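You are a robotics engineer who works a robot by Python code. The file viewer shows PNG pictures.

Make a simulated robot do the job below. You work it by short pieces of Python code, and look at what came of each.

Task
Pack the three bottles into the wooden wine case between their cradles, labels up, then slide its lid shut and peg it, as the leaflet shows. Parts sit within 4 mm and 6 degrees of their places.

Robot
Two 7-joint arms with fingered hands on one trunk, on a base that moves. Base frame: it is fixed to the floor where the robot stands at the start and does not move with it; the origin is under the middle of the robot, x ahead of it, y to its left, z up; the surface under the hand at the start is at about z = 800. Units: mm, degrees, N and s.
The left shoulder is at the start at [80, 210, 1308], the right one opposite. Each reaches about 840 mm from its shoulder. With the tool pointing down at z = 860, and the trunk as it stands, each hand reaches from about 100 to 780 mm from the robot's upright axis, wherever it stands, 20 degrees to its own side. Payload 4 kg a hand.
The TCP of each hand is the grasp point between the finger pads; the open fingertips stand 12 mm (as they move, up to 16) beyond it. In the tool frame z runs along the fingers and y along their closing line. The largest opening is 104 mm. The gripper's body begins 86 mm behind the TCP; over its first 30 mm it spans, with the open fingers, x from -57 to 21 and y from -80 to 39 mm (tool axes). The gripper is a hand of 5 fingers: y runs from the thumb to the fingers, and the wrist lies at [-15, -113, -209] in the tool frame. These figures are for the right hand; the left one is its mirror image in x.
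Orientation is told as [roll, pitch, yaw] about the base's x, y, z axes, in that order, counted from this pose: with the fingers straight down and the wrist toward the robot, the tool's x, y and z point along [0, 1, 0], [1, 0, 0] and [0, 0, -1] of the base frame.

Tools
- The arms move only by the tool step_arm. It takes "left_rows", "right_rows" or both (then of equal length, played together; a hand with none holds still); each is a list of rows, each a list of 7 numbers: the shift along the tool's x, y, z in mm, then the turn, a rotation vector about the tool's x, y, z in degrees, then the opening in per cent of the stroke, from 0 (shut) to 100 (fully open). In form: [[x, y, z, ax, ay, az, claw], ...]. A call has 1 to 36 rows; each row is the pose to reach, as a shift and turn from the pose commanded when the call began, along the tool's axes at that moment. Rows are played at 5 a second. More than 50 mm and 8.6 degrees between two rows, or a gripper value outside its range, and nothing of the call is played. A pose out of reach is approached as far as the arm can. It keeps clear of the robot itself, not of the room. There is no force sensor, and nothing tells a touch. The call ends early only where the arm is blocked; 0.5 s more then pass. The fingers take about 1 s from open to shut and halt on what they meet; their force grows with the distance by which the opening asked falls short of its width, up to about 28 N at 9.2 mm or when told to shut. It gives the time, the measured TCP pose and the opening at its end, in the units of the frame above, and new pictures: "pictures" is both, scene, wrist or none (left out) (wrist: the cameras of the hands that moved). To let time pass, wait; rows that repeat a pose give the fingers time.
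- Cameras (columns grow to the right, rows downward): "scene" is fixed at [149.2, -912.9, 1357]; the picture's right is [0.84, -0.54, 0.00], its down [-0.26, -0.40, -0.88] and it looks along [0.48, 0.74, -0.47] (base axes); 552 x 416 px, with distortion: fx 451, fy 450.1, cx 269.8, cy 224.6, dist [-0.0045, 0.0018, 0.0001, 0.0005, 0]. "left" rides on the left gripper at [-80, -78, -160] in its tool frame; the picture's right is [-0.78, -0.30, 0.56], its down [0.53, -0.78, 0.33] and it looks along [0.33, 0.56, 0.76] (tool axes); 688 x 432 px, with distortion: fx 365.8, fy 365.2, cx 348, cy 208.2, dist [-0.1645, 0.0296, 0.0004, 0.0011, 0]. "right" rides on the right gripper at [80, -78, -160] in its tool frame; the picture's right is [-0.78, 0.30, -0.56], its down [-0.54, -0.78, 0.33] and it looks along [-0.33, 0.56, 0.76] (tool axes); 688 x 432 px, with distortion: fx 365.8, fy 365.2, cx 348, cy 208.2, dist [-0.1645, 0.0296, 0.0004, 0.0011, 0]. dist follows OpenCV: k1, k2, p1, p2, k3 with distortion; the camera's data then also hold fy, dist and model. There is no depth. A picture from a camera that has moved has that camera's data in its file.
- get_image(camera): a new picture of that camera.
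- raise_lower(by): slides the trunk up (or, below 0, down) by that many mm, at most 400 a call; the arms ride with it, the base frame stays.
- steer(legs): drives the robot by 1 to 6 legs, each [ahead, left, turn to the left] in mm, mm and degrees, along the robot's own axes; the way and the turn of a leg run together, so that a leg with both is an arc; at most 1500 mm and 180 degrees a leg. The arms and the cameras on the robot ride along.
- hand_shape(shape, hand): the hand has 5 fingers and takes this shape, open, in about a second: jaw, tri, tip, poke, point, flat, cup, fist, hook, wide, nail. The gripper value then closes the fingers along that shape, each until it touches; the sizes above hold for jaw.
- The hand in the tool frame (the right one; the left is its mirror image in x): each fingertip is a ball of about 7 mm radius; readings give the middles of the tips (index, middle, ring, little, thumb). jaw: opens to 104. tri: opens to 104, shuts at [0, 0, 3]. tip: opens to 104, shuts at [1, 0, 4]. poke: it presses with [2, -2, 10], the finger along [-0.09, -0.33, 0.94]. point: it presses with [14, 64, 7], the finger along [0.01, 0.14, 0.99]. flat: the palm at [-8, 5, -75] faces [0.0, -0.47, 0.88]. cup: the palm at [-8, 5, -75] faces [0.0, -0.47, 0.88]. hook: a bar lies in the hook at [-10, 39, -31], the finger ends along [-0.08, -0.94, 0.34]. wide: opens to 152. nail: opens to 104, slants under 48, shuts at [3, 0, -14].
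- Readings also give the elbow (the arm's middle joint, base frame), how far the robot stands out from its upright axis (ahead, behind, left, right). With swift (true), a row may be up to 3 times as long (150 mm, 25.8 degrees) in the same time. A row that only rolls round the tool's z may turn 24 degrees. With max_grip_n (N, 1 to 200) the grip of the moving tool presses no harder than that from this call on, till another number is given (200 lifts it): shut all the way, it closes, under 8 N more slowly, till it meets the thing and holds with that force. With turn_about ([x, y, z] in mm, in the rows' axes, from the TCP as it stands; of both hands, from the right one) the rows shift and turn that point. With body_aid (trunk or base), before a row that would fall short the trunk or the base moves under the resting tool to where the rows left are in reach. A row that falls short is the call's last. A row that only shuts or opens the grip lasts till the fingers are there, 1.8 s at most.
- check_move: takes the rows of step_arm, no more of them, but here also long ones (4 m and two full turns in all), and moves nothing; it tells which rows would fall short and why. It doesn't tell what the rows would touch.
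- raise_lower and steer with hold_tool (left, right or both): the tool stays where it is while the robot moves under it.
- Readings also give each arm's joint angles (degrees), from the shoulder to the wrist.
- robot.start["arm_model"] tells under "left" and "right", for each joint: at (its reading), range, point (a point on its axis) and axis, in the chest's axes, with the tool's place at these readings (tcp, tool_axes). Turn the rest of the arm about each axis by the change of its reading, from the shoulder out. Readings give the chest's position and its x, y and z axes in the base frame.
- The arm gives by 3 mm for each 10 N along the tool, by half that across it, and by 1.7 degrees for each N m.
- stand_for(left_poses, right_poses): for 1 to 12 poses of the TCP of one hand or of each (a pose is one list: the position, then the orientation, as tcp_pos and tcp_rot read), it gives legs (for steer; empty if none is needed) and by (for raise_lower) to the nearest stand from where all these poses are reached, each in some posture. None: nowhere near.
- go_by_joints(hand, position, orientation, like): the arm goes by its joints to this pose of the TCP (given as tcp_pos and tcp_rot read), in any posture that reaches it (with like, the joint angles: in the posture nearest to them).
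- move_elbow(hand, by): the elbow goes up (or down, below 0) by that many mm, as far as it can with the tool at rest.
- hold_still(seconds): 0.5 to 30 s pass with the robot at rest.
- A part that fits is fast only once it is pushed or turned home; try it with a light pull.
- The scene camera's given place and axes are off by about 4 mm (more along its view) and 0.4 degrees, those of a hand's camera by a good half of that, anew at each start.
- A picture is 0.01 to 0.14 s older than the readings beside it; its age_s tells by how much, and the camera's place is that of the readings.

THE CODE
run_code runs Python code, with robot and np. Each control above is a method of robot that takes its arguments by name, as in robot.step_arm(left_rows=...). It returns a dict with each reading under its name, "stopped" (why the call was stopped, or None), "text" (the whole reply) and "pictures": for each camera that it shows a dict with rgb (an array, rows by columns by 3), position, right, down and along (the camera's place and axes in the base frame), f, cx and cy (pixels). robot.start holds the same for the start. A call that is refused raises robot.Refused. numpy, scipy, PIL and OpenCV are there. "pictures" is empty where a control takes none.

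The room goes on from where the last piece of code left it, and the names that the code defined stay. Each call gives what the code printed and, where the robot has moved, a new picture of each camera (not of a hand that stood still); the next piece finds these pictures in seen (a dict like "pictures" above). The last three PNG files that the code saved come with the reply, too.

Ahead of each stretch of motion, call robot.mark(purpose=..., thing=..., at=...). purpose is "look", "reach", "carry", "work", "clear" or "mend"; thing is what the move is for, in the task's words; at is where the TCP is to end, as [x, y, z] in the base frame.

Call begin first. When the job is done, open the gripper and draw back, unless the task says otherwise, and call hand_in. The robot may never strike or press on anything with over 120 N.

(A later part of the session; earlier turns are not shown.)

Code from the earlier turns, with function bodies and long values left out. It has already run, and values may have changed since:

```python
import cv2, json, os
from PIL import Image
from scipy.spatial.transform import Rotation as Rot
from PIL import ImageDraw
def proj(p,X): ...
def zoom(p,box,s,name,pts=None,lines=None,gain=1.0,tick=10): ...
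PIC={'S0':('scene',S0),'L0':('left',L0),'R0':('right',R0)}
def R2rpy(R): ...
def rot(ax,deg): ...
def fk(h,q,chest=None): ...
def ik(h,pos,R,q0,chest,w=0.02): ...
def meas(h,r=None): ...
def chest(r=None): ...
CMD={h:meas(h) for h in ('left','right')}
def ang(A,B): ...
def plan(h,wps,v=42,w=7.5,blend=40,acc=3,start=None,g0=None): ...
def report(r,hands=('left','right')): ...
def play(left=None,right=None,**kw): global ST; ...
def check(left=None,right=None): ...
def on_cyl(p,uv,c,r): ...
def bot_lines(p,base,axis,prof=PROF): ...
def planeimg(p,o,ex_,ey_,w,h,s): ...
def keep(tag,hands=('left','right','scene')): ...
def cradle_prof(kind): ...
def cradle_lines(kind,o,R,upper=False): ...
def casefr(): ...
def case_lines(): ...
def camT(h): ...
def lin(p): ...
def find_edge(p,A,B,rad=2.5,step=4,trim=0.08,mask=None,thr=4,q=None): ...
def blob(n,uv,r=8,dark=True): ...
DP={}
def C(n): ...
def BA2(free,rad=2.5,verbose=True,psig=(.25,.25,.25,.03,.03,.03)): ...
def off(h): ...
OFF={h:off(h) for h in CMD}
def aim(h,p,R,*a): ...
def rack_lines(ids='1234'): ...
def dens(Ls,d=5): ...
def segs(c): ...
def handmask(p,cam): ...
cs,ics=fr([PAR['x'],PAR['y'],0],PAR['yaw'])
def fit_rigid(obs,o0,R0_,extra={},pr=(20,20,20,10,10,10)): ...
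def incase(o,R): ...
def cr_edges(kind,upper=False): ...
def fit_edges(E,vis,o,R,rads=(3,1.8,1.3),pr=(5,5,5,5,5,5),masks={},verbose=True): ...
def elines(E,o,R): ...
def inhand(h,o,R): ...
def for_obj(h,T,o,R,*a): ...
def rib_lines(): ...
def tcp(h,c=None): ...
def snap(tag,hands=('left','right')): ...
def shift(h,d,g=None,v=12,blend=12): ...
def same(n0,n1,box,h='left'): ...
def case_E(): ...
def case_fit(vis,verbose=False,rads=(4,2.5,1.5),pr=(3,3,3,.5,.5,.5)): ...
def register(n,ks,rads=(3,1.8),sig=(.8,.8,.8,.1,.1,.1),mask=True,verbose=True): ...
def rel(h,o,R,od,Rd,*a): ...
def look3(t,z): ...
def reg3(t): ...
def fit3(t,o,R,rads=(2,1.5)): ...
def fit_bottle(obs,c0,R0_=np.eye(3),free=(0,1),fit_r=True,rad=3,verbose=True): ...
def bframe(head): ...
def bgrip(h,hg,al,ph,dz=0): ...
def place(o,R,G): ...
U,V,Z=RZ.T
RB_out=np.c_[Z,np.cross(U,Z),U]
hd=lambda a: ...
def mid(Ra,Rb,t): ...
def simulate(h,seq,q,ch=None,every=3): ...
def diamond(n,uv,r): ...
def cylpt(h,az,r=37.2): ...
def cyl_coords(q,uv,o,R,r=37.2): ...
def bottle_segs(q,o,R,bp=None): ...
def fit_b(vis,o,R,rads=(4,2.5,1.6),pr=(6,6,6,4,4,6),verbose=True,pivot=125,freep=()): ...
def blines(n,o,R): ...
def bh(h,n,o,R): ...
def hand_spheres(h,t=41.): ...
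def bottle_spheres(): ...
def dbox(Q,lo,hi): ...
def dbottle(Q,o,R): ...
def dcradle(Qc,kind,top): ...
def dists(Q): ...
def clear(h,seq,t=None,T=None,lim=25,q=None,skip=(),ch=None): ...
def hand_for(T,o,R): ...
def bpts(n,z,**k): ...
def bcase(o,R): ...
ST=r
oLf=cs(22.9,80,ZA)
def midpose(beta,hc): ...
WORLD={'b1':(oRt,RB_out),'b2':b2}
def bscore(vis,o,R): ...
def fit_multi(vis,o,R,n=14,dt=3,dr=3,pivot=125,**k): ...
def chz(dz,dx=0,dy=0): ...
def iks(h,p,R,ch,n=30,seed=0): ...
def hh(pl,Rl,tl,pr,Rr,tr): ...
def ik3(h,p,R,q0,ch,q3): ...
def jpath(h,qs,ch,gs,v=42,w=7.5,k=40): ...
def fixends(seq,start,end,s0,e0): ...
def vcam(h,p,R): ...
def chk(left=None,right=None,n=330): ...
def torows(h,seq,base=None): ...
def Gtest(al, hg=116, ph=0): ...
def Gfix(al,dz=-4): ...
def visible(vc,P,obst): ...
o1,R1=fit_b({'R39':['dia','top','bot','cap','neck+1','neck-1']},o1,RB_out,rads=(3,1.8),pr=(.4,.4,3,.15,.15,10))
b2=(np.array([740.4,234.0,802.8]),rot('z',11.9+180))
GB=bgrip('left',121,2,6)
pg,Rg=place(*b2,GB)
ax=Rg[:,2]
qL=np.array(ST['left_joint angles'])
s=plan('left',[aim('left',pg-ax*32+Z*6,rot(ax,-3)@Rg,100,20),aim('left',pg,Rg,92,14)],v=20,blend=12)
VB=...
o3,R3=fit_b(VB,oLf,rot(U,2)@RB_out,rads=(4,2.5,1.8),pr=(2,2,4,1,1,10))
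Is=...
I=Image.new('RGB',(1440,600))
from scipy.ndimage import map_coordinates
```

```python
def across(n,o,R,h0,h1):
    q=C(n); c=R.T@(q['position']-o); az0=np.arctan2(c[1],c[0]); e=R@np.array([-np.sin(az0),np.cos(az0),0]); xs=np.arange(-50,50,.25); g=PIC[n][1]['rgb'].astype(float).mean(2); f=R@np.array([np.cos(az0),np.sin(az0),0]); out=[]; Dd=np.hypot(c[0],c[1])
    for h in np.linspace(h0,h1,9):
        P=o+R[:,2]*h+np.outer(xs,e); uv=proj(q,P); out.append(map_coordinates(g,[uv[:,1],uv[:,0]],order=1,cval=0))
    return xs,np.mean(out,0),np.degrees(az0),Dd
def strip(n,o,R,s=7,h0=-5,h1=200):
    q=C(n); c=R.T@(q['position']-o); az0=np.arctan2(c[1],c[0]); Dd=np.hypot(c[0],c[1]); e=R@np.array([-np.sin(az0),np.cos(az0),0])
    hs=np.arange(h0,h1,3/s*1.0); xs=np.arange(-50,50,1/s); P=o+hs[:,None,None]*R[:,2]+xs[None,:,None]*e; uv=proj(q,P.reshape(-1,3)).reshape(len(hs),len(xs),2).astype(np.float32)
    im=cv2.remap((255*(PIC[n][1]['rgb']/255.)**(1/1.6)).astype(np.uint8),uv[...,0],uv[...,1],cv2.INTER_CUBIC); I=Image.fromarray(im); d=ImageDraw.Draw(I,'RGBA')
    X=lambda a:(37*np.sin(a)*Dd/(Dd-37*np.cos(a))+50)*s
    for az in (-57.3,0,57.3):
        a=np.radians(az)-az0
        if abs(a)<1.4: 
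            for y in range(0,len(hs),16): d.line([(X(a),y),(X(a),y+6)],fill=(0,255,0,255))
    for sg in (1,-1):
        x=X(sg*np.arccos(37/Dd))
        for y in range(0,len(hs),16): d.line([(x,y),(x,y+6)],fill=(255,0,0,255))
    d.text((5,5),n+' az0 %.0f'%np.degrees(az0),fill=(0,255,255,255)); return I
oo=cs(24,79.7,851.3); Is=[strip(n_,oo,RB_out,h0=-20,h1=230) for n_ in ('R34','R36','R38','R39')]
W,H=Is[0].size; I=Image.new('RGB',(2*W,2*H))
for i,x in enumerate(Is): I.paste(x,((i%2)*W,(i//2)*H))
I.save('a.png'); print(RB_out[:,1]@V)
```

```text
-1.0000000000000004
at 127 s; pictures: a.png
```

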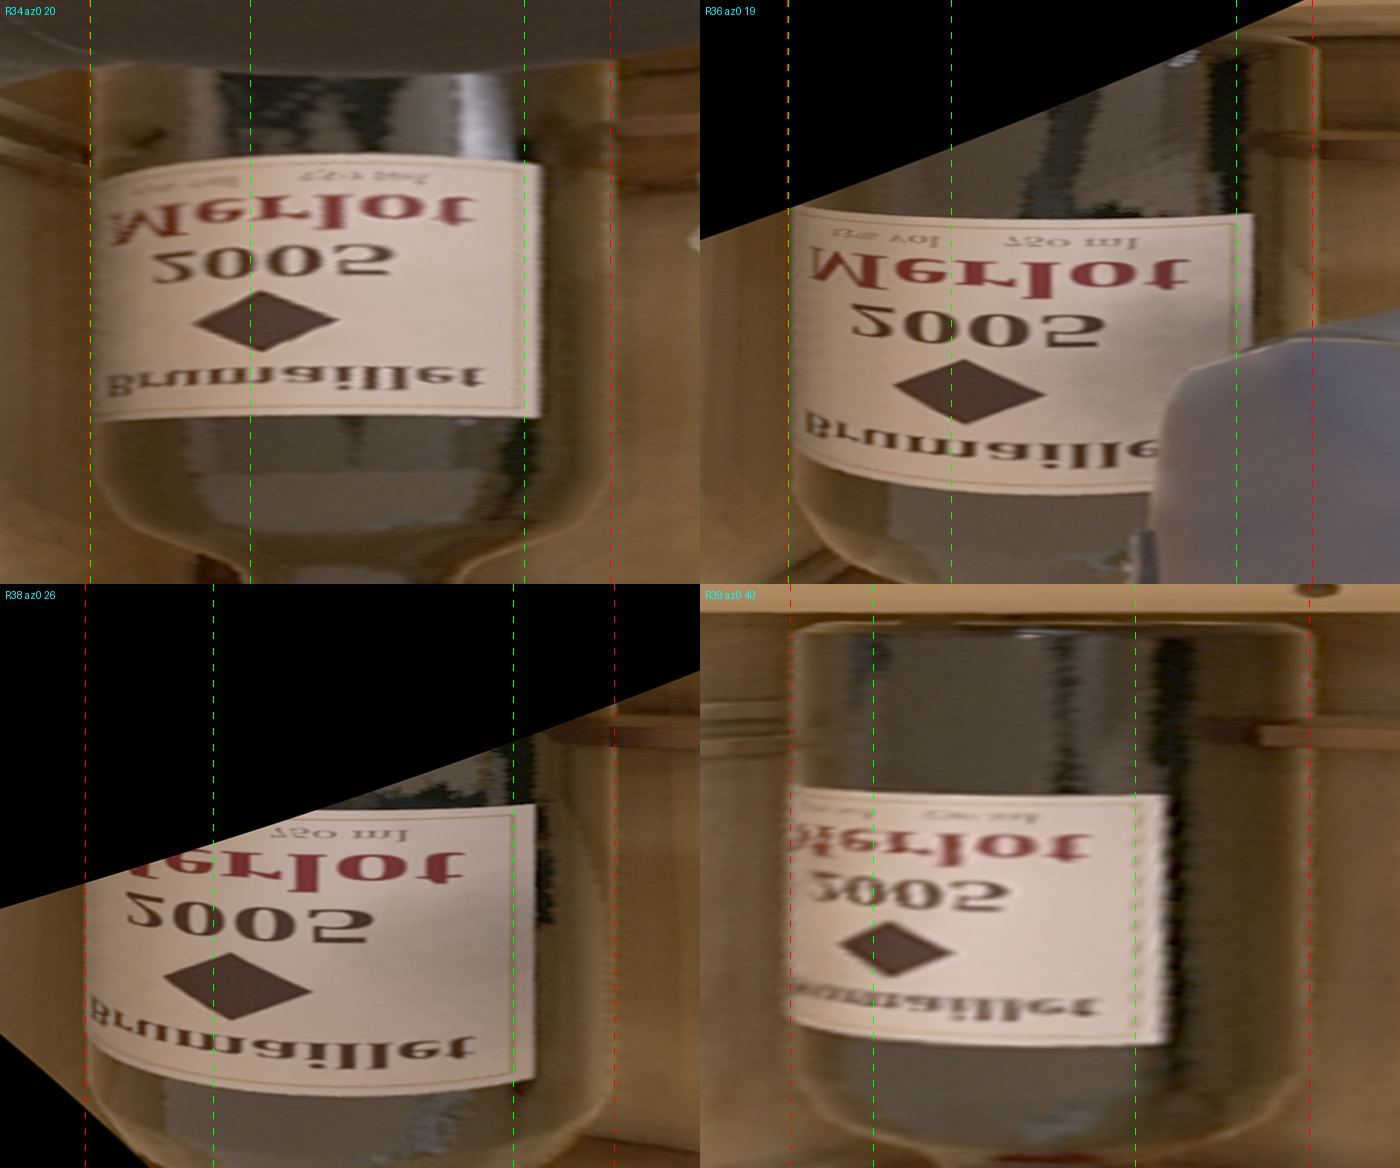

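```python
def patch_shift(a,b,box):
    x0,y0,x1,y1=box; A=cv2.GaussianBlur(a['rgb'].astype(np.float32).mean(2),(0,0),.8)[y0:y1,x0:x1]; B=cv2.GaussianBlur(b['rgb'].astype(np.float32).mean(2),(0,0),.8)[y0:y1,x0:x1]
    W=np.eye(2,3,dtype=np.float32); cc,W=cv2.findTransformECC(A,B,W,cv2.MOTION_TRANSLATION,(3,100,1e-6),None,1); return W[:,2].round(2).tolist()
snap('40',('right',))
r=robot.hold_still(seconds=8); ST=r
snap('41',('right',))
for a,b in (('R39','R40'),('R40','R41')):
    print(a,b,'b3',patch_shift(PIC[a][1],PIC[b][1],(135,100,212,135)),'b1',patch_shift(PIC[a][1],PIC[b][1],(150,228,235,270)),'case',patch_shift(PIC[a][1],PIC[b][1],(20,20,110,70)),patch_shift(PIC[a][1],PIC[b][1],(20,280,120,350)))
```

```text
R39 R40 b3 [0.0, 0.009999999776482582] b1 [0.0, -0.0] case [0.009999999776482582, 0.0] [-0.009999999776482582, 0.009999999776482582]
R40 R41 b3 [0.11999999731779099, 0.09000000357627869] b1 [0.15000000596046448, 0.12999999523162842] case [0.07999999821186066, 0.05000000074505806] [0.17000000178813934, 0.14000000059604645]
at 135 s; pictures: scene
```

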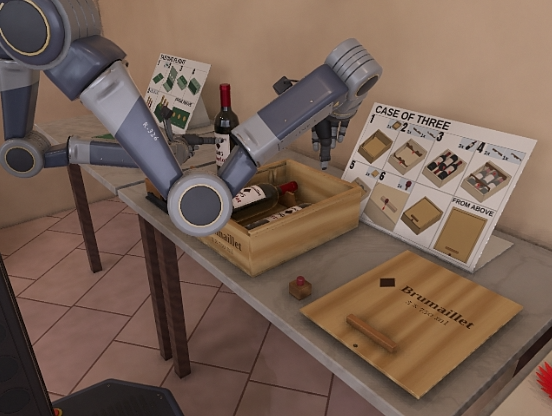

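```python
robot.mark(purpose='reach',thing='middle bottle',at=pg.round(0).tolist())
play(left=s); snap('42',('left',))
o,R=fit_b({'L42':['bodyHi-1','bodyHi+1',('bodyMid+1',.85,1),('side+1',.6,1),'top','dia','cap','neck+1','neck-1']},*b2,rads=(3,1.8),pr=(3,3,2,.15,.15,5))
print(o.round(1),np.degrees(np.arctan2(-R[1,0],-R[0,0]))); bh('left','L42',o,R)
zoom(C('L42'),(0,0,688,432),2,'a.png',gain=1.3,tick=20,lines=blines('L42',o,R))
```

```text
t 136.9 stopped None
left [739.9 234.2 925. ] [-84.4   0.3  99.9] w 96.2 err [-0.4 -0.1  1.6] [-0.13, -0.02, -0.1] q [ -12.6    8.6   -7.5   63.   -91.9  -66.7 -164.8] elb [275.0, 184.5, 1005.8]
sd [0.2, 0.17, 0.04, 0.09, 0.12, 0.3] [('L42', 'bodyHi-1', 11, -0.7), ('L42', 'bodyHi+1', 15, 0.1), ('L42', 'bodyMid+1', 6, 0.8), ('L42', 'top', 28, 0.1), ('L42', 'dia', 23, -0.1), ('L42', 'cap', 13, -0.0), ('L42', 'neck+1', 25, -0.0), ('L42', 'neck-1', 24, 0.2)]
[740.5 234.4 801.9] 12.909207921059387
L42 h at tcp 121.9 axis y,z [0.7 2.9] dir y,z deg [-0.3 -4.8] label deg 3.0
at 137 s; pictures: scene, left, a.png
```

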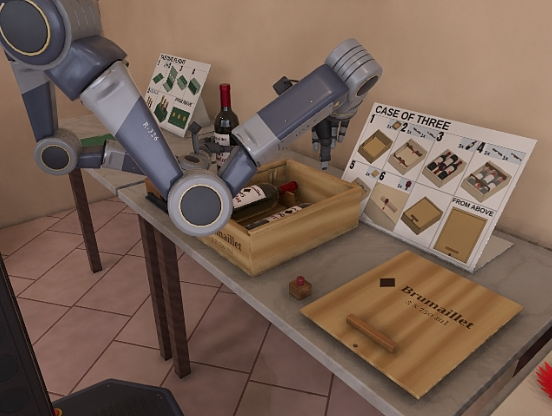

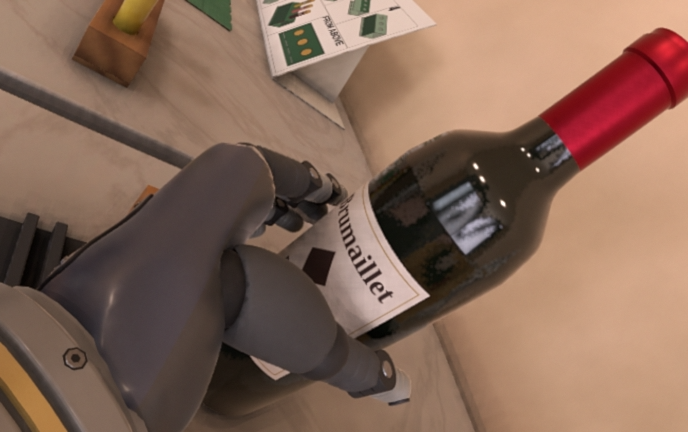

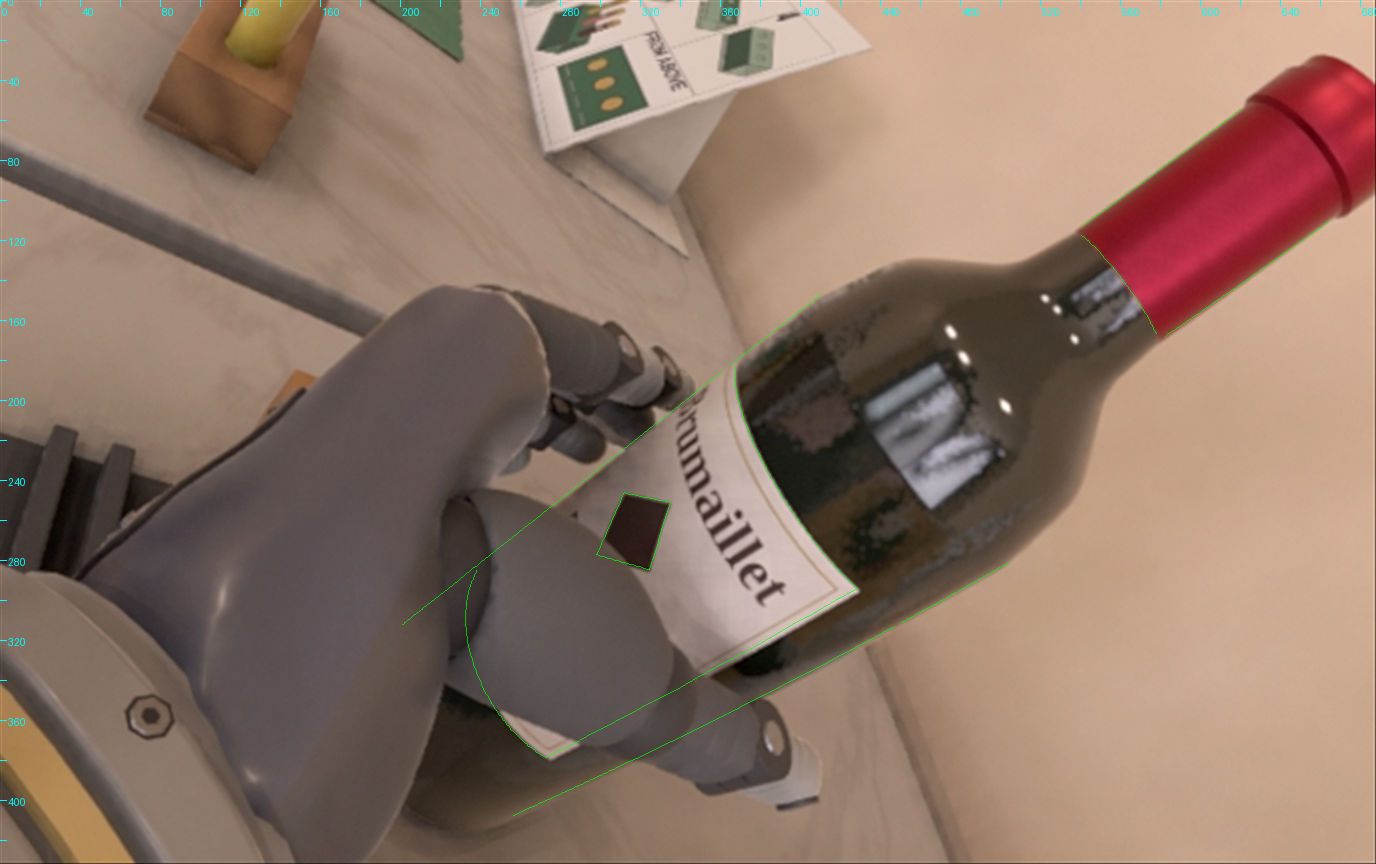

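```python
p0,R0=CMD['left']; p1=p0+R0[:,2]*2.8+R0[:,1]*.5
play(left=[(p1,R0,84),(p1,R0,0),(p1,R0,0),(p1,R0,0),(p1,R0,0)],max_grip_n=200)
print(ST['left_fingertips']); snap('43',('left',))
VL=['bodyHi-1','bodyHi+1',('bodyMid+1',.85,1),'top','dia','cap','neck+1','neck-1']
o,R=fit_b({'L43':VL},o,R,rads=(4,2.5,1.8),pr=(3,3,2,.5,.5,5))
print(o.round(1),R[:,2].round(3)*1000); TB=bh('left','L43',o,R)
```

```text
t 139.5 stopped None
left [742.1 234.5 923.1] [-84.1  -0.1 100. ] w 58.2 err [-0.9 -0.8 -0. ] [0.21, 0.34, -0.0] q [ -12.5    9.    -7.5   62.5  -91.9  -66.5 -165.1] elb [276.1, 186.2, 1006.0]
[[-6.4, 39.9, 4.2], [10.9, 40.8, 4.0], [28.2, 42.0, -0.5], [43.2, 55.9, -17.9], [-0.5, -38.5, 2.8]]
sd [0.2, 0.19, 0.04, 0.1, 0.13, 0.3] [('L43', 'bodyHi-1', 12, -0.8), ('L43', 'bodyHi+1', 15, 0.4), ('L43', 'bodyMid+1', 7, 0.8), ('L43', 'top', 29, 0.1), ('L43', 'dia', 26, -0.0), ('L43', 'cap', 13, -0.0), ('L43', 'neck+1', 25, -0.1), ('L43', 'neck-1', 24, 0.3)]
[738.6 234.5 801.3] [  19.    7. 1000.]
L43 h at tcp 121.3 axis y,z [ 0.2 -0.3] dir y,z deg [ 0.2 -4.8] label deg 3.9
at 140 s; pictures: scene, left
```

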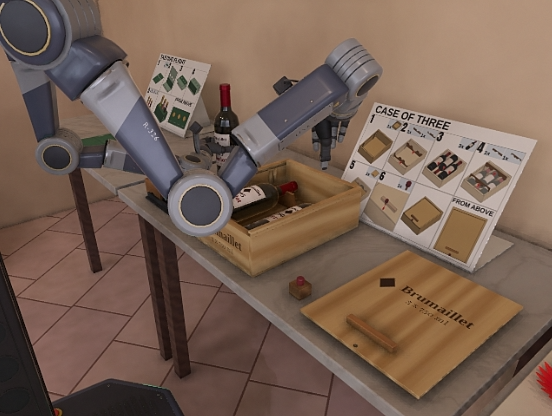

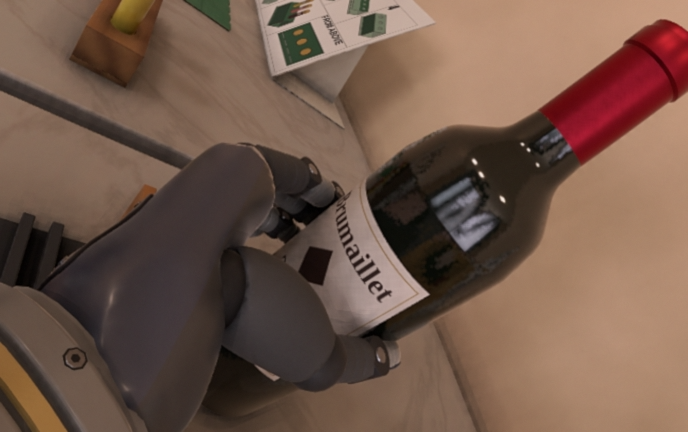

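```python
ST=robot.hold_still(seconds=1.0); print(ST['left_fingertips'],ST['left_width'])
snap('44',('left',))
o,R=fit_b({'L44':VL},o,R,rads=(4,2.5,1.8),pr=(3,3,2,.5,.5,5))
print(o.round(1),R[:,2].round(3)*1000); TB=bh('left','L44',o,R)
```

```text
[[-5.6, 39.1, 4.2], [10.9, 40.8, 4.0], [27.9, 41.3, -0.9], [43.2, 55.9, -17.9], [0.6, -39.9, 2.8]] 58.2
sd [0.2, 0.19, 0.04, 0.1, 0.13, 0.3] [('L44', 'bodyHi-1', 12, -0.8), ('L44', 'bodyHi+1', 15, 0.4), ('L44', 'bodyMid+1', 6, 0.9), ('L44', 'top', 29, 0.1), ('L44', 'dia', 26, -0.1), ('L44', 'cap', 13, -0.0), ('L44', 'neck+1', 25, -0.1), ('L44', 'neck-1', 24, 0.3)]
[738.8 234.6 801.2] [  19.    8. 1000.]
L44 h at tcp 121.4 axis y,z [ 0.2 -0.3] dir y,z deg [ 0.2 -4.8] label deg 3.9
at 141 s; pictures: scene
```

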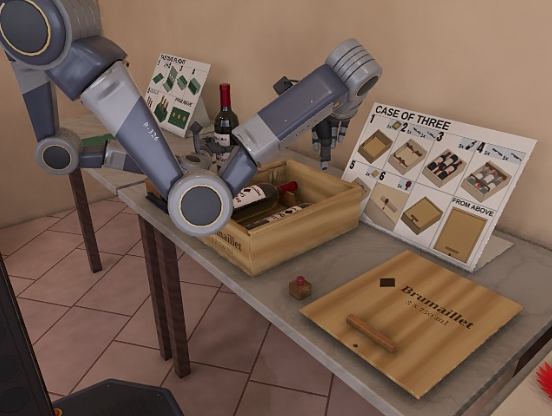

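```python
def corr(o,R,dp=1.1,piv=170):
    R2=R@rot('y',dp); return o+R[:,2]*piv-R2[:,2]*piv,R2
oc,Rc_=corr(o,R); print(oc.round(1),Rc_[:,2]*1000); TB=bh('left','L44',oc,Rc_)
WORLD.pop('b2',None)
om,Rm=midpose(23.5,15.5)
pB,RBh=hand_for(TB,om,Rm); print(ics(pB).round(1),R2rpy(RBh).round(1))
for t in (41,44): clear('left',[(pB,RBh,60)],t=t,lim=15,T=TB)
p0,R0=CMD['left']; qL=np.array(ST['left_joint angles']); ch=chest()
pH=pB+Z*135-U*32
rv=Rot.from_matrix(RBh@R0.T).as_rotvec(); angT=np.degrees(np.linalg.norm(rv)); axT=rv/np.linalg.norm(rv)
if (rot(axT,30)@Z)[1]<0: axT,angT=-axT,360-angT
print(axT,angT)
Rs=lambda f:rot(axT,angT*f)@R0
wps=[(p0+Z*18,R0,0,10),(p0+[-3,0,55],Rs(.12),0,25),(p0+[-12,-10,100],Rs(.32),0),(np.array([712,150,1040.]),Rs(.58),0),(np.array([700,30,1040.]),Rs(.8),0),(pH,RBh,0,28)]
sC=plan('left',wps,v=32,w=6.0,blend=32)
simulate('left',sC,qL,every=3); clear('left',sC,t=41,T=TB,q=qL,lim=45); chk(left=sC)
Ar=hand_spheres('right',35); Ar=np.c_[Ar[:,:3]@CMD['right'][1].T+CMD['right'][0],Ar[:,3]]
print(min(hh(p,R,41,*CMD['right'],35)[0] for p,R,g in sC),min((dbottle(Ar[:,:3],p+R@TB[0],R@TB[1])-Ar[:,3]).min() for p,R,g in sC))
```

```text
[741.9 235.4 801.2] [   0.1    2.9 1000. ]
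L44 h at tcp 121.3 axis y,z [0.3 0.6] dir y,z deg [ 0.1 -5.9] label deg 3.9
[195.7   0.2 891. ] [-17.7   3.5 -84.2]
1 rows; closest: {('hand', 'b1'): (5.8, 0), ('hand', 'b3'): (11.9, 0), ('held', 'table'): (8.1, 0), ('held', 'floor'): (2.6, 0), ('held', 'wallB'): (5.2, 0), ('held', 'crB'): (0.5, 0), ('held', 'b1'): (12.5, 0), ('held', 'b3'): (13.2, 0)}
1 rows; closest: {('hand', 'b1'): (3.5, 0), ('hand', 'b3'): (10.0, 0), ('held', 'table'): (8.1, 0), ('held', 'floor'): (2.6, 0), ('held', 'wallB'): (5.2, 0), ('held', 'crB'): (0.5, 0), ('held', 'b1'): (12.5, 0), ('held', 'b3'): (13.2, 0)}
[-0.5 -0.1  0.8] 174.41924816436526
0 [743. 235. 926.] [ -12.   10.   -7.   62.  -92.  -66. -165.] 0.0 elb [ 282.  185. 1008.] wr [556.  87. 931.]
3 [742. 235. 954.] [ -15.   12.   -7.   66.  -85.  -73. -170.] 0.0 elb [ 295.  180. 1010.] wr [571.  69. 968.]
6 [739. 234. 983.] [ -21.   22.   -3.   65.  -74.  -89. -170.] 0.0 elb [ 341.  157. 1022.] wr [ 615.   34. 1024.]
9 [ 734.  229. 1007.] [ -24.   33.    2.   59.  -68. -103. -166.] 0.0 elb [ 388.  128. 1046.] wr [ 664.   13. 1080.]
12 [ 729.  217. 1025.] [ -25.   45.    8.   51.  -63. -112. -159.] 0.0 elb [ 431.  100. 1082.] wr [ 712.    5. 1133.]
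15 [ 721.  187. 1032.] [ -31.   59.   30.   39.  -69. -115. -147.] 0.0 elb [ 460.   53. 1136.] wr [ 753.   -1. 1175.]
18 [ 714.  157. 1038.] [ -31.   71.   55.   30.  -80. -115. -133.] 0.0 elb [ 485.   31. 1201.] wr [ 785.    9. 1212.]
21 [ 708.  108. 1040.] [ -27.   79.   70.   20.  -79. -115. -115.] 0.0 elb [ 505.   38. 1245.] wr [ 805.   14. 1237.]
24 [ 702.   52. 1040.] [ -26.   82.   78.   20.  -71. -113. -100.] 0.0 elb [ 510.   39. 1263.] wr [ 809.   19. 1251.]
27 [ 695.   -6. 1036.] [ -31.   83.   85.   30.  -63. -108.  -91.] 0.0 elb [ 496.   17. 1267.] wr [ 796.   26. 1249.]
30 [ 688.  -63. 1028.] [ -39.   82.   92.   43.  -56. -101.  -86.] 0.0 elb [ 470.  -15. 1268.] wr [ 766.   28. 1235.]
32 [ 686.  -82. 1026.] [-42.  82.  94.  48. -53. -98. -84.] 0.0 elb [ 460.  -26. 1268.] wr [ 753.   27. 1227.]
33 rows; closest: {('hand', 'wallL'): (9.8, 0), ('hand', 'wallF'): (28.6, 0), ('hand', 'c4'): (24.3, 0), ('hand', 'c1'): (37.2, 0), ('held', 'table'): (1.2, 0), ('held', 'c4'): (43.3, 0), ('arm', 'wallL'): (11.2, 0), ('arm', 'wallF'): (30.1, 0), ('arm', 'c1'): (39.2, 0), ('held', 'wallL'): (31.3, 21)}
33 rows: every row is in reach left 
68.8 100.83817955306333
at 141 s; pictures: scene
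```

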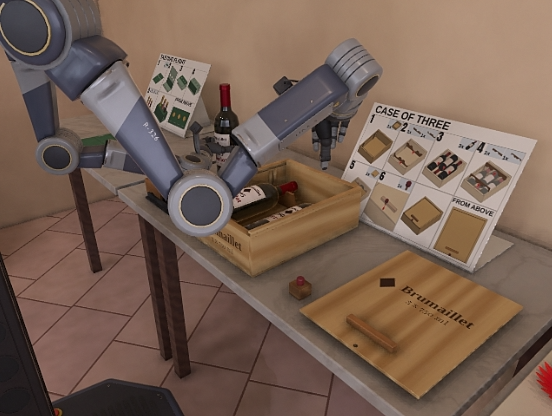

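```python
qm,e=ik3('left',pH,RBh,[-16,60,0,22,39,-83,-66.],ch,-5); print(qm.round(),e)
q1,e=ik3('left',p0+Z*20,R0,qL,ch,-7)
Qs=np.linspace(q1,qm,101); Rj=[fk('left',q,ch)[1] for q in Qs]
r0=Rot.from_matrix(R0@Rj[0].T).as_rotvec(); r1=Rot.from_matrix(RBh@Rj[-1].T).as_rotvec()
Rs=lambda f:Rot.from_rotvec((1-f)*r0+f*r1).as_matrix()@Rj[int(round(f*100))]
wps=[(p0+Z*18,R0,0,10),(p0+[-2,4,38],Rs(.08),0,25),(p0+[-6,4,58],Rs(.18),0),(p0+[-10,-2,72],Rs(.3),0),(np.array([728,208,1003.]),Rs(.42),0),(np.array([722,170,1010.]),Rs(.54),0),(np.array([714,115,1015.]),Rs(.66),0),(np.array([706,55,1018.]),Rs(.77),0),(np.array([697,-10,1021.]),Rs(.88),0),(pH,RBh,0,28)]
sC=plan('left',wps,v=32,w=6.6,blend=24)
simulate('left',sC,qL,every=3); clear('left',sC[4:],t=41,T=TB,q=qL,lim=60); chk(left=sC)
print(min(hh(p,R,41,*CMD['right'],35)[0] for p,R,g in sC),min((dbottle(Ar[:,:3],p+R@TB[0],R@TB[1])-Ar[:,3]).min() for p,R,g in sC))
```

```text
[ -16.   57.   -5.   48.   42. -101.  -49.] 2.7258905901733304e-12
0 [743. 235. 926.] [ -12.    9.   -7.   62.  -92.  -66. -165.] 0.0 elb [ 282.  185. 1008.] wr [556.  87. 932.]
3 [742. 237. 951.] [ -14.   10.   -7.   69.  -84.  -69. -166.] 0.0 elb [ 284.  183. 1008.] wr [564.  80. 968.]
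6 [739. 239. 971.] [ -16.   13.   -5.   74.  -72.  -75. -162.] 0.0 elb [ 299.  177. 1011.] wr [ 580.   68. 1016.]
9 [736. 238. 985.] [ -19.   17.   -2.   78.  -61.  -82. -155.] 0.0 elb [ 320.  166. 1015.] wr [ 597.   60. 1064.]
12 [733. 231. 995.] [ -21.   23.    2.   80.  -51.  -89. -147.] 0.0 elb [ 344.  153. 1023.] wr [ 616.   59. 1111.]
15 [ 729.  212. 1002.] [ -24.   29.    7.   80.  -43.  -96. -137.] 0.0 elb [ 371.  134. 1036.] wr [ 635.   56. 1156.]
18 [ 724.  183. 1008.] [ -27.   37.   13.   79.  -36. -103. -126.] 0.0 elb [ 397.  111. 1055.] wr [ 656.   56. 1198.]
21 [ 718.  142. 1013.] [ -30.   44.   21.   76.  -29. -108. -114.] 0.0 elb [ 419.   86. 1079.] wr [ 676.   58. 1232.]
24 [ 710.   88. 1016.] [ -33.   51.   29.   71.  -23. -111. -100.] 0.0 elb [ 434.   60. 1105.] wr [ 697.   57. 1252.]
27 [ 702.   23. 1019.] [ -35.   58.   38.   64.  -17. -111.  -87.] 0.0 elb [ 445.   37. 1133.] wr [ 719.   51. 1256.]
30 [ 690.  -51. 1024.] [ -36.   63.   47.   53.  -11. -109.  -73.] 0.0 elb [ 454.   20. 1161.] wr [ 744.   36. 1240.]
32 [ 686.  -82. 1026.] [ -36.   65.   51.   48.   -9. -107.  -69.] 0.0 elb [ 458.   16. 1170.] wr [ 753.   27. 1227.]
29 rows; closest: {('hand', 'wallL'): (36.2, 0), ('hand', 'c4'): (47.4, 0), ('held', 'table'): (29.5, 0), ('held', 'c4'): (51.0, 0), ('arm', 'wallL'): (38.1, 0)}
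33 rows: every row is in reach left 
68.8 100.83817955306333
at 141 s; pictures: scene
```

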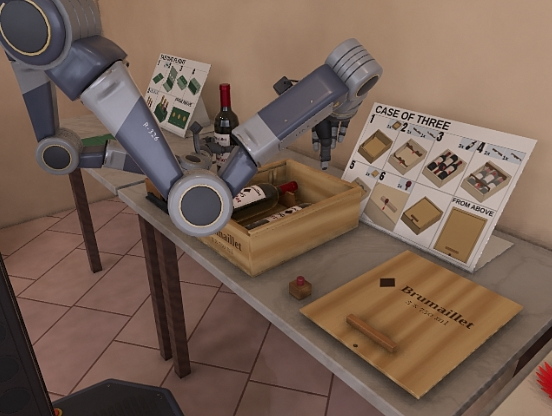

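```python
robot.mark(purpose='carry',thing='middle bottle',at=pB.round(0).tolist())
play(left=plan('left',[wps[0]],v=10,blend=5)); snap('45',('left',))
Tfit=(lambda p,Rt:(Rt.T@(o-p),Rt.T@R))(*tcp('left',PIC['L44'][1]))
o,R=place(*tcp('left',PIC['L45'][1]),Tfit)
o,R=fit_b({'L45':VL},o,R,rads=(4,2.5,1.8)); Tfit=bh('left','L45',o,R); print(ST['left_fingertips'])
```

```text
t 142.2 stopped None
left [740.8 234.3 942.3] [-84.2   0.  100.1] w 57.5 err [-2.2 -1.   1.2] [0.13, 0.23, 0.1] q [ -12.7    8.1   -7.4   67.1  -90.3  -66.7 -169.1] elb [276.5, 185.1, 1007.1]
sd [0.65, 0.27, 0.52, 0.29, 0.84, 0.4] [('L45', 'bodyHi-1', 8, -0.1), ('L45', 'bodyHi+1', 12, -0.6), ('L45', 'bodyMid+1', 7, 0.5), ('L45', 'top', 2, 0.1), ('L45', 'dia', 11, -0.1), ('L45', 'neck+1', 3, 0.1)]
L45 h at tcp 120.8 axis y,z [0.6 0.2] dir y,z deg [ 1.1 -5.4] label deg 5.3
[[-4.6, 38.3, 4.1], [12.0, 40.3, 4.8], [28.3, 42.0, -0.2], [43.2, 55.9, -17.9], [1.5, -38.5, 3.9]]
at 142 s; pictures: scene, left
```

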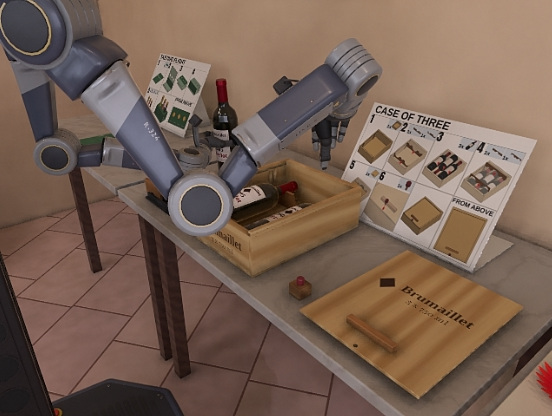

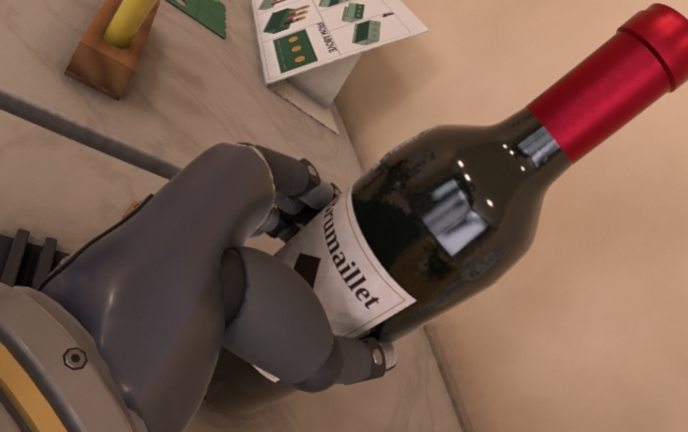

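```python
o_,R_=place(*tcp('left',PIC['L45'][1]),(lambda p,Rt:(Rt.T@(oc-p),Rt.T@Rc_))(*tcp('left',PIC['L44'][1])))
o,R=fit_multi({'L45':VL},o_-Z*6,R_,n=20,dt=4,dr=3); Tfit=bh('left','L45',o,R); print(o.round(1),R[:,2]*1000)
zoom(C('L45'),(0,0,688,432),2,'a.png',gain=1.3,tick=20,lines=blines('L45',o,R))
```

```text
score 99
sd [0.21, 0.2, 0.05, 0.11, 0.16, 0.31] [('L45', 'bodyHi-1', 10, -0.6), ('L45', 'bodyHi+1', 15, 0.3), ('L45', 'bodyMid+1', 5, 1.0), ('L45', 'top', 29, 0.1), ('L45', 'dia', 18, -0.2), ('L45', 'cap', 14, -0.0), ('L45', 'neck+1', 27, -0.2), ('L45', 'neck-1', 26, 0.3)]
L45 h at tcp 124.4 axis y,z [ 0.4 -0.7] dir y,z deg [-0.4 -9.3] label deg 4.2
[748.6 235.3 817.2] [-58.6 -13.5 998.2]
at 142 s; pictures: a.png
```

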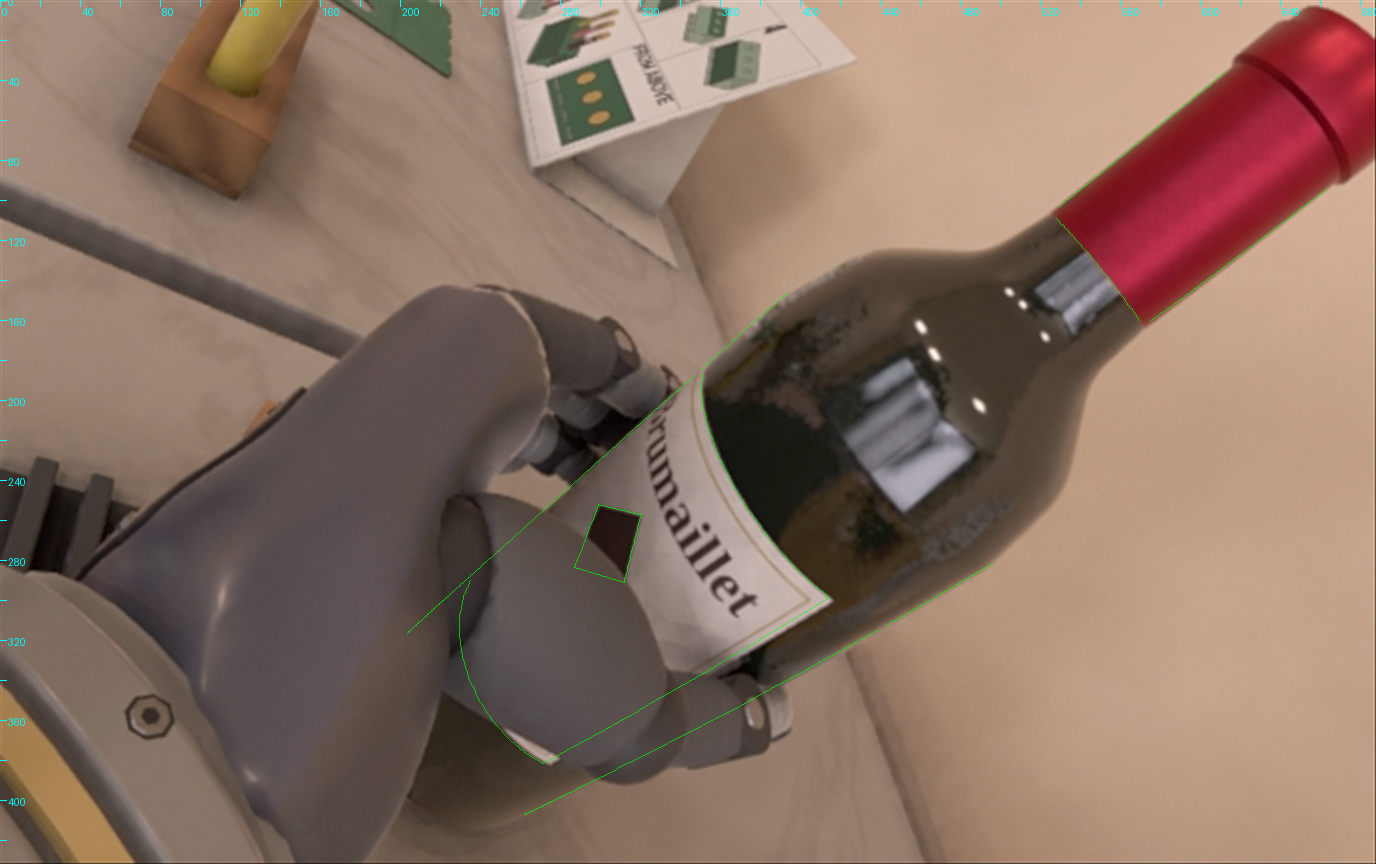

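```python
oc,Rc_=corr(o,R); TB=bh('left','L45',oc,Rc_); print(oc.round(1),Rc_[:,2]*1000)
b2=(np.array([742,246,802.8]),rot('z',5.5+180))
qL=np.array(ST['left_joint angles'])
w1=rel('left',oc,Rc_,b2[0]+Z*5,b2[1],0,8); w2=rel('left',oc,Rc_,b2[0]-Z*2,b2[1],0,4)
s=plan('left',[w1,w2],v=10,blend=5); simulate('left',s,qL,every=1); clear('left',s,t=41,q=qL,lim=25); chk(left=s)
WORLD['b2']=b2
for hg,al,ph,dz in ((116,0,2,1),(116,0,1,1),(117,0,0,1)):
    G=bgrip('left',hg,al,ph,dz); pg,Rg=place(*b2,G); print(hg,ph,pg.round(1),R2rpy(Rg).round(1)); print(clear('left',[(pg,Rg,85)],q=qL,lim=30).round())
sc=PIC['S31'][1]; zoom(C('S31'),(60,200,300,416),4,'a.png',gain=1.6,tick=10)
```

```text
L45 h at tcp 124.3 axis y,z [0.4 0.1] dir y,z deg [ -0.5 -10.3] label deg 4.2
[751.8 236.1 817.4] [-77.2 -18.2 996.9]
0 [743. 237. 940.] [ -12.    8.   -7.   67.  -91.  -65. -169.] 0.0 elb [ 275.  187. 1007.] wr [554.  92. 948.]
1 [743. 240. 938.] [ -11.    6.   -6.   69.  -91.  -60. -171.] 0.0 elb [ 266.  189. 1007.] wr [548. 102. 950.]
2 [743. 243. 935.] [ -11.    5.   -4.   71.  -91.  -56. -172.] 0.5 elb [ 258.  190. 1006.] wr [543. 113. 951.]
3 [743. 246. 933.] [ -77.   10.   78.   73. -105.  -42. -172.] 0.3 elb [ 244.  136. 1011.] wr [539. 125. 953.]
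4 [743. 247. 930.] [ -80.   11.   82.   73. -107.  -39. -172.] 0.0 elb [ 242.  131. 1012.] wr [537. 129. 953.]
5 [743. 247. 926.] [ -79.   11.   82.   72. -108.  -40. -171.] 0.0 elb [ 243.  131. 1012.] wr [537. 129. 949.]
6 [743. 247. 925.] [ -79.   11.   81.   72. -108.  -40. -171.] 0.0 elb [ 243.  131. 1012.] wr [537. 129. 948.]
7 rows; closest: {('hand', 'wallL'): (21.4, 0), ('arm', 'wallL'): (22.9, 0)}
7 rows: every row is in reach left 
116 2 [743.  246.1 918.8] [-88.    0.   95.5]
1 rows; closest: {('hand', 'c4'): (11.4, 0), ('hand', 'c1'): (15.4, 0), ('hand', 'b2'): (7.2, 0), ('arm', 'c1'): (17.4, 0)}
[  -9.    7.   -7.   60. -101.  -60. -156.]
116 1 [743.  246.1 918.8] [-89.    0.   95.5]
1 rows; closest: {('hand', 'c4'): (9.8, 0), ('hand', 'c1'): (12.0, 0), ('hand', 'b2'): (7.2, 0), ('arm', 'c1'): (13.9, 0)}
[  -8.    8.   -7.   59. -102.  -60. -154.]
117 0 [743.  246.1 919.8] [-90.    0.   95.5]
1 rows; closest: {('hand', 'c4'): (9.3, 0), ('hand', 'c1'): (9.6, 0), ('hand', 'b2'): (7.2, 0), ('arm', 'c1'): (11.5, 0)}
[  -8.    8.   -8.   59. -103.  -61. -153.]
at 142 s; pictures: scene, a.png
```

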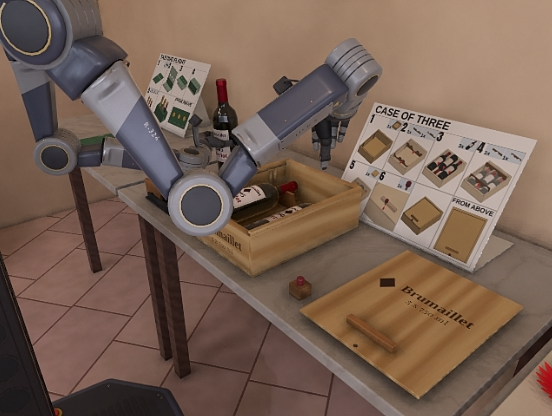

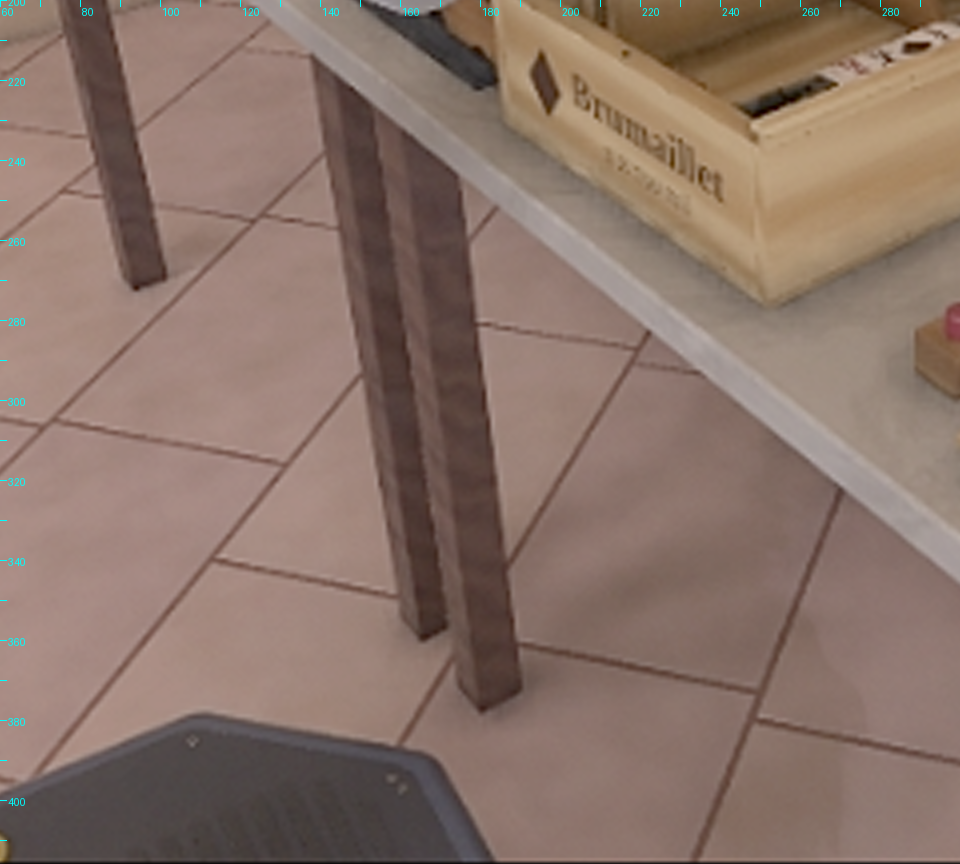

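```python
Rset=rot(Rot.from_euler('z',7.0,degrees=True).apply([0,1,0]),-1.5)@rot('z',7.0+180); b2=(np.array([743,246,802.8]),rot('z',7.0+180))
wf=rel('left',oc,Rc_,b2[0]-Z*1.5,Rset,0,4)
w1=(wf[0]+Z*8-np.array([0,3,0]),mid(CMD['left'][1],wf[1],.55),0,8)
s=plan('left',[w1,wf],v=10,blend=5); q=simulate('left',s,qL,every=1); print(R2rpy(wf[1]))
if q[6]>-171 and abs(q[2])<20:
    robot.mark(purpose='mend',thing='middle bottle (stand it down to grip it level)',at=wf[0].round(0).tolist())
    play(left=s); snap('46',('left',))
    o,R=place(*tcp('left',PIC['L46'][1]),Tfit)
    o,R=fit_multi({'L46':VL},o,R,n=8,dt=2,dr=2); Tfit=bh('left','L46',o,R); oc,Rc_=corr(o,R); print(oc.round(1),Rc_[:,2]*1000,np.degrees(np.arctan2(-R[1,0],-R[0,0])),ST['left_fingertips'])
```

```text
0 [742. 238. 939.] [ -12.    8.   -7.   67.  -91.  -64. -169.] 0.0 elb [ 273.  187. 1007.] wr [552.  94. 946.]
1 [741. 243. 934.] [ -10.    6.   -6.   69.  -92.  -59. -170.] 0.0 elb [ 262.  190. 1007.] wr [545. 107. 945.]
2 [741. 245. 930.] [  -9.    5.   -6.   70.  -92.  -56. -170.] 0.0 elb [ 257.  190. 1006.] wr [542. 115. 944.]
3 [741. 246. 927.] [  -9.    4.   -5.   70.  -93.  -54. -170.] 0.0 elb [ 253.  191. 1006.] wr [539. 121. 943.]
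4 [741. 247. 925.] [  -8.    4.   -5.   70.  -93.  -53. -170.] 0.0 elb [ 251.  191. 1006.] wr [537. 124. 943.]
[-81.4   0.3  92.7]
t 143.7 stopped None
left [739.6 245.6 927.6] [-81.3   0.   92.7] w 57.8 err [-1.2 -1.3  2.3] [0.31, 0.07, -0.04] q [  -8.3    3.    -5.2   71.4  -92.8  -53.2 -170.7] elb [247.3, 192.1, 1007.6]
score 107
sd [0.21, 0.19, 0.05, 0.11, 0.16, 0.3] [('L46', 'bodyHi-1', 13, -0.6), ('L46', 'bodyHi+1', 15, 0.5), ('L46', 'bodyMid+1', 6, 0.6), ('L46', 'top', 29, 0.1), ('L46', 'dia', 18, -0.2), ('L46', 'cap', 14, -0.0), ('L46', 'neck+1', 27, -0.2), ('L46', 'neck-1', 26, 0.3)]
L46 h at tcp 123.7 axis y,z [ 0.2 -0.7] dir y,z deg [ 1.2 -9.2] label deg 4.6
[743.  243.3 803.5] [-28.6  19.9 999.4] 7.454830771214554 [[-4.6, 38.3, 4.1], [12.0, 40.3, 4.8], [27.7, 40.3, 1.5], [43.2, 55.9, -17.9], [-0.5, -40.5, 2.1]]
at 144 s; pictures: scene, left
```

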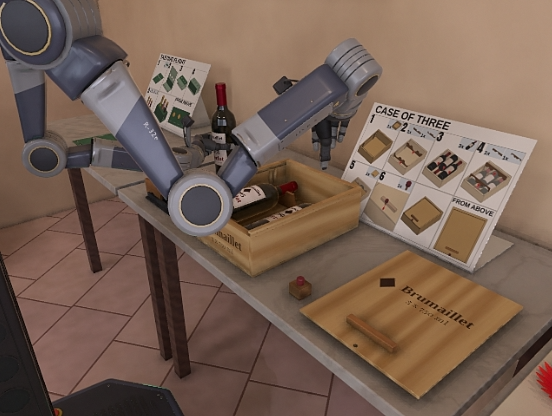

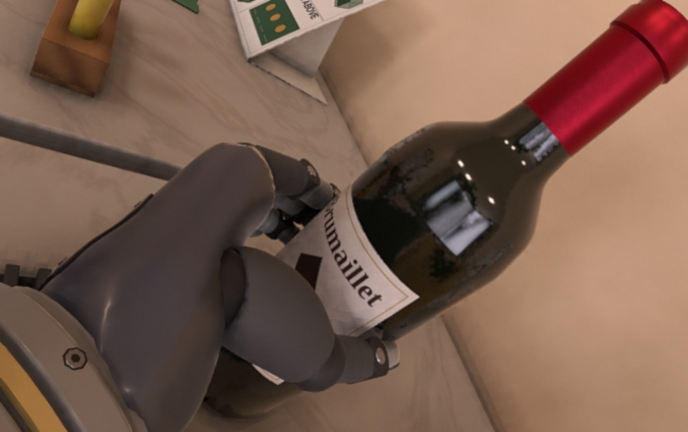

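```python
p0,R0=CMD['left']
b2=(np.array([743.5,243.5,802.8]),rot('z',7.0+180)); WORLD['b2']=b2
G=bgrip('left',116,0.5,0.5,0); pg,Rg=place(*b2,G)
OFF['left']=(np.array([-1.0,-1.0,1.2]),off('left')[1])
s=[(p0,R0,62),(p0,R0,72),(p0,R0,84)]+plan('left',[aim('left',pg,Rg,88,8)],v=10,blend=5,g0=84)
clear('left',s[3:],q=np.array(ST['left_joint angles']),lim=15)
play(left=s); snap('47',('left',)); print(ST['left_fingertips'])
o,R=fit_multi({'L47':VL},*b2,n=10,dt=4,dr=1.5); oc,Rc_=corr(o,R); bh('left','L47',oc,Rc_); print(oc.round(1),Rc_[:,2]*1000,np.degrees(np.arctan2(-R[1,0],-R[0,0])))
```

```text
5 rows; closest: {('hand', 'b2'): (3.6, 0), ('hand', 'c4'): (7.6, 4), ('hand', 'c1'): (10.2, 4), ('arm', 'c1'): (12.2, 4)}
t 146.4 stopped None
left [742.9 243.1 918.6] [-89.5  -0.3  96.1] w 89.5 err [-1.6 -1.4  1. ] [0.47, 0.16, -0.27] q [  -9.5    8.    -7.    58.6 -102.1  -62.1 -153.7] elb [273.4, 186.5, 1012.1]
[[-6.0, 51.9, 3.9], [11.6, 52.2, 4.2], [27.1, 52.7, 1.3], [43.3, 51.7, -16.0], [0.5, -52.6, 3.0]]
score 115
sd [0.24, 0.19, 0.04, 0.09, 0.13, 0.31] [('L47', 'bodyHi-1', 12, -0.8), ('L47', 'bodyHi+1', 15, 0.4), ('L47', 'bodyMid+1', 7, 0.6), ('L47', 'top', 29, 0.1), ('L47', 'dia', 30, -0.1), ('L47', 'cap', 13, 0.0), ('L47', 'neck+1', 23, -0.0), ('L47', 'neck-1', 22, 0.1)]
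L47 h at tcp 116.8 axis y,z [1.1 0. ] dir y,z deg [ 0.5 -0.5] label deg 2.3
[743.1 243.8 802.1] [  -1.     2.2 1000. ] 8.422903772783485
at 146 s; pictures: scene, left
```

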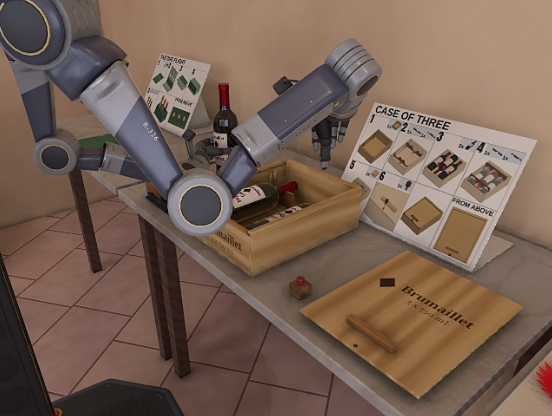

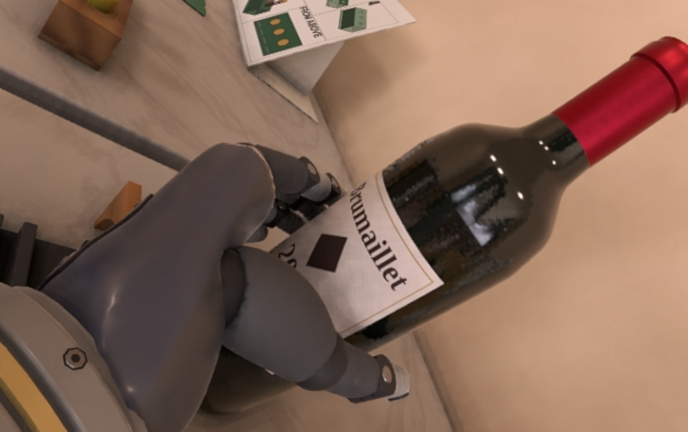

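```python
p0,R0=CMD['left']; R1_=rot('z',1.3)@R0; p1=p0+R0[:,2]*1.3+R0[:,1]*.8
robot.mark(purpose='reach',thing='middle bottle',at=p1.round(0).tolist())
play(left=[(p1,R1_,80),(p1,R1_,0),(p1,R1_,0),(p1,R1_,0),(p1,R1_,0)])
print(ST['left_fingertips']); snap('48',('left',))
o,R=fit_b({'L48':VL},o,R,rads=(4,2.5,1.8)); Tfit=bh('left','L48',o,R); oc,Rc_=corr(o,R); bh('left','L48',oc,Rc_); print(oc.round(1),Rc_[:,2]*1000)
```

```text
t 148.9 stopped None
left [744.3 245.5 920.1] [-89.5  -0.4  97.5] w 64.4 err [-1.4  0.1  2.5] [0.56, 0.18, -0.17] q [  -9.9    9.    -7.    57.4 -101.1  -63.5 -154. ] elb [280.1, 188.6, 1006.7]
[[-5.7, 38.6, 3.9], [11.5, 39.4, 3.9], [28.4, 40.2, 0.5], [43.4, 37.1, -12.4], [0.2, -41.1, 3.0]]
sd [0.24, 0.19, 0.04, 0.09, 0.13, 0.3] [('L48', 'bodyHi-1', 12, -0.7), ('L48', 'bodyHi+1', 15, 0.3), ('L48', 'bodyMid+1', 7, 0.7), ('L48', 'top', 29, 0.1), ('L48', 'dia', 30, -0.0), ('L48', 'cap', 13, 0.0), ('L48', 'neck+1', 23, -0.1), ('L48', 'neck-1', 22, 0.2)]
L48 h at tcp 116.9 axis y,z [-1.2 -2. ] dir y,z deg [0.6 0.6] label deg 1.8
L48 h at tcp 116.9 axis y,z [-1.2 -0.9] dir y,z deg [ 0.6 -0.5] label deg 1.8
[742.9 243.3 801.5] [   0.1    4.2 1000. ]
at 149 s; pictures: scene, left
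```

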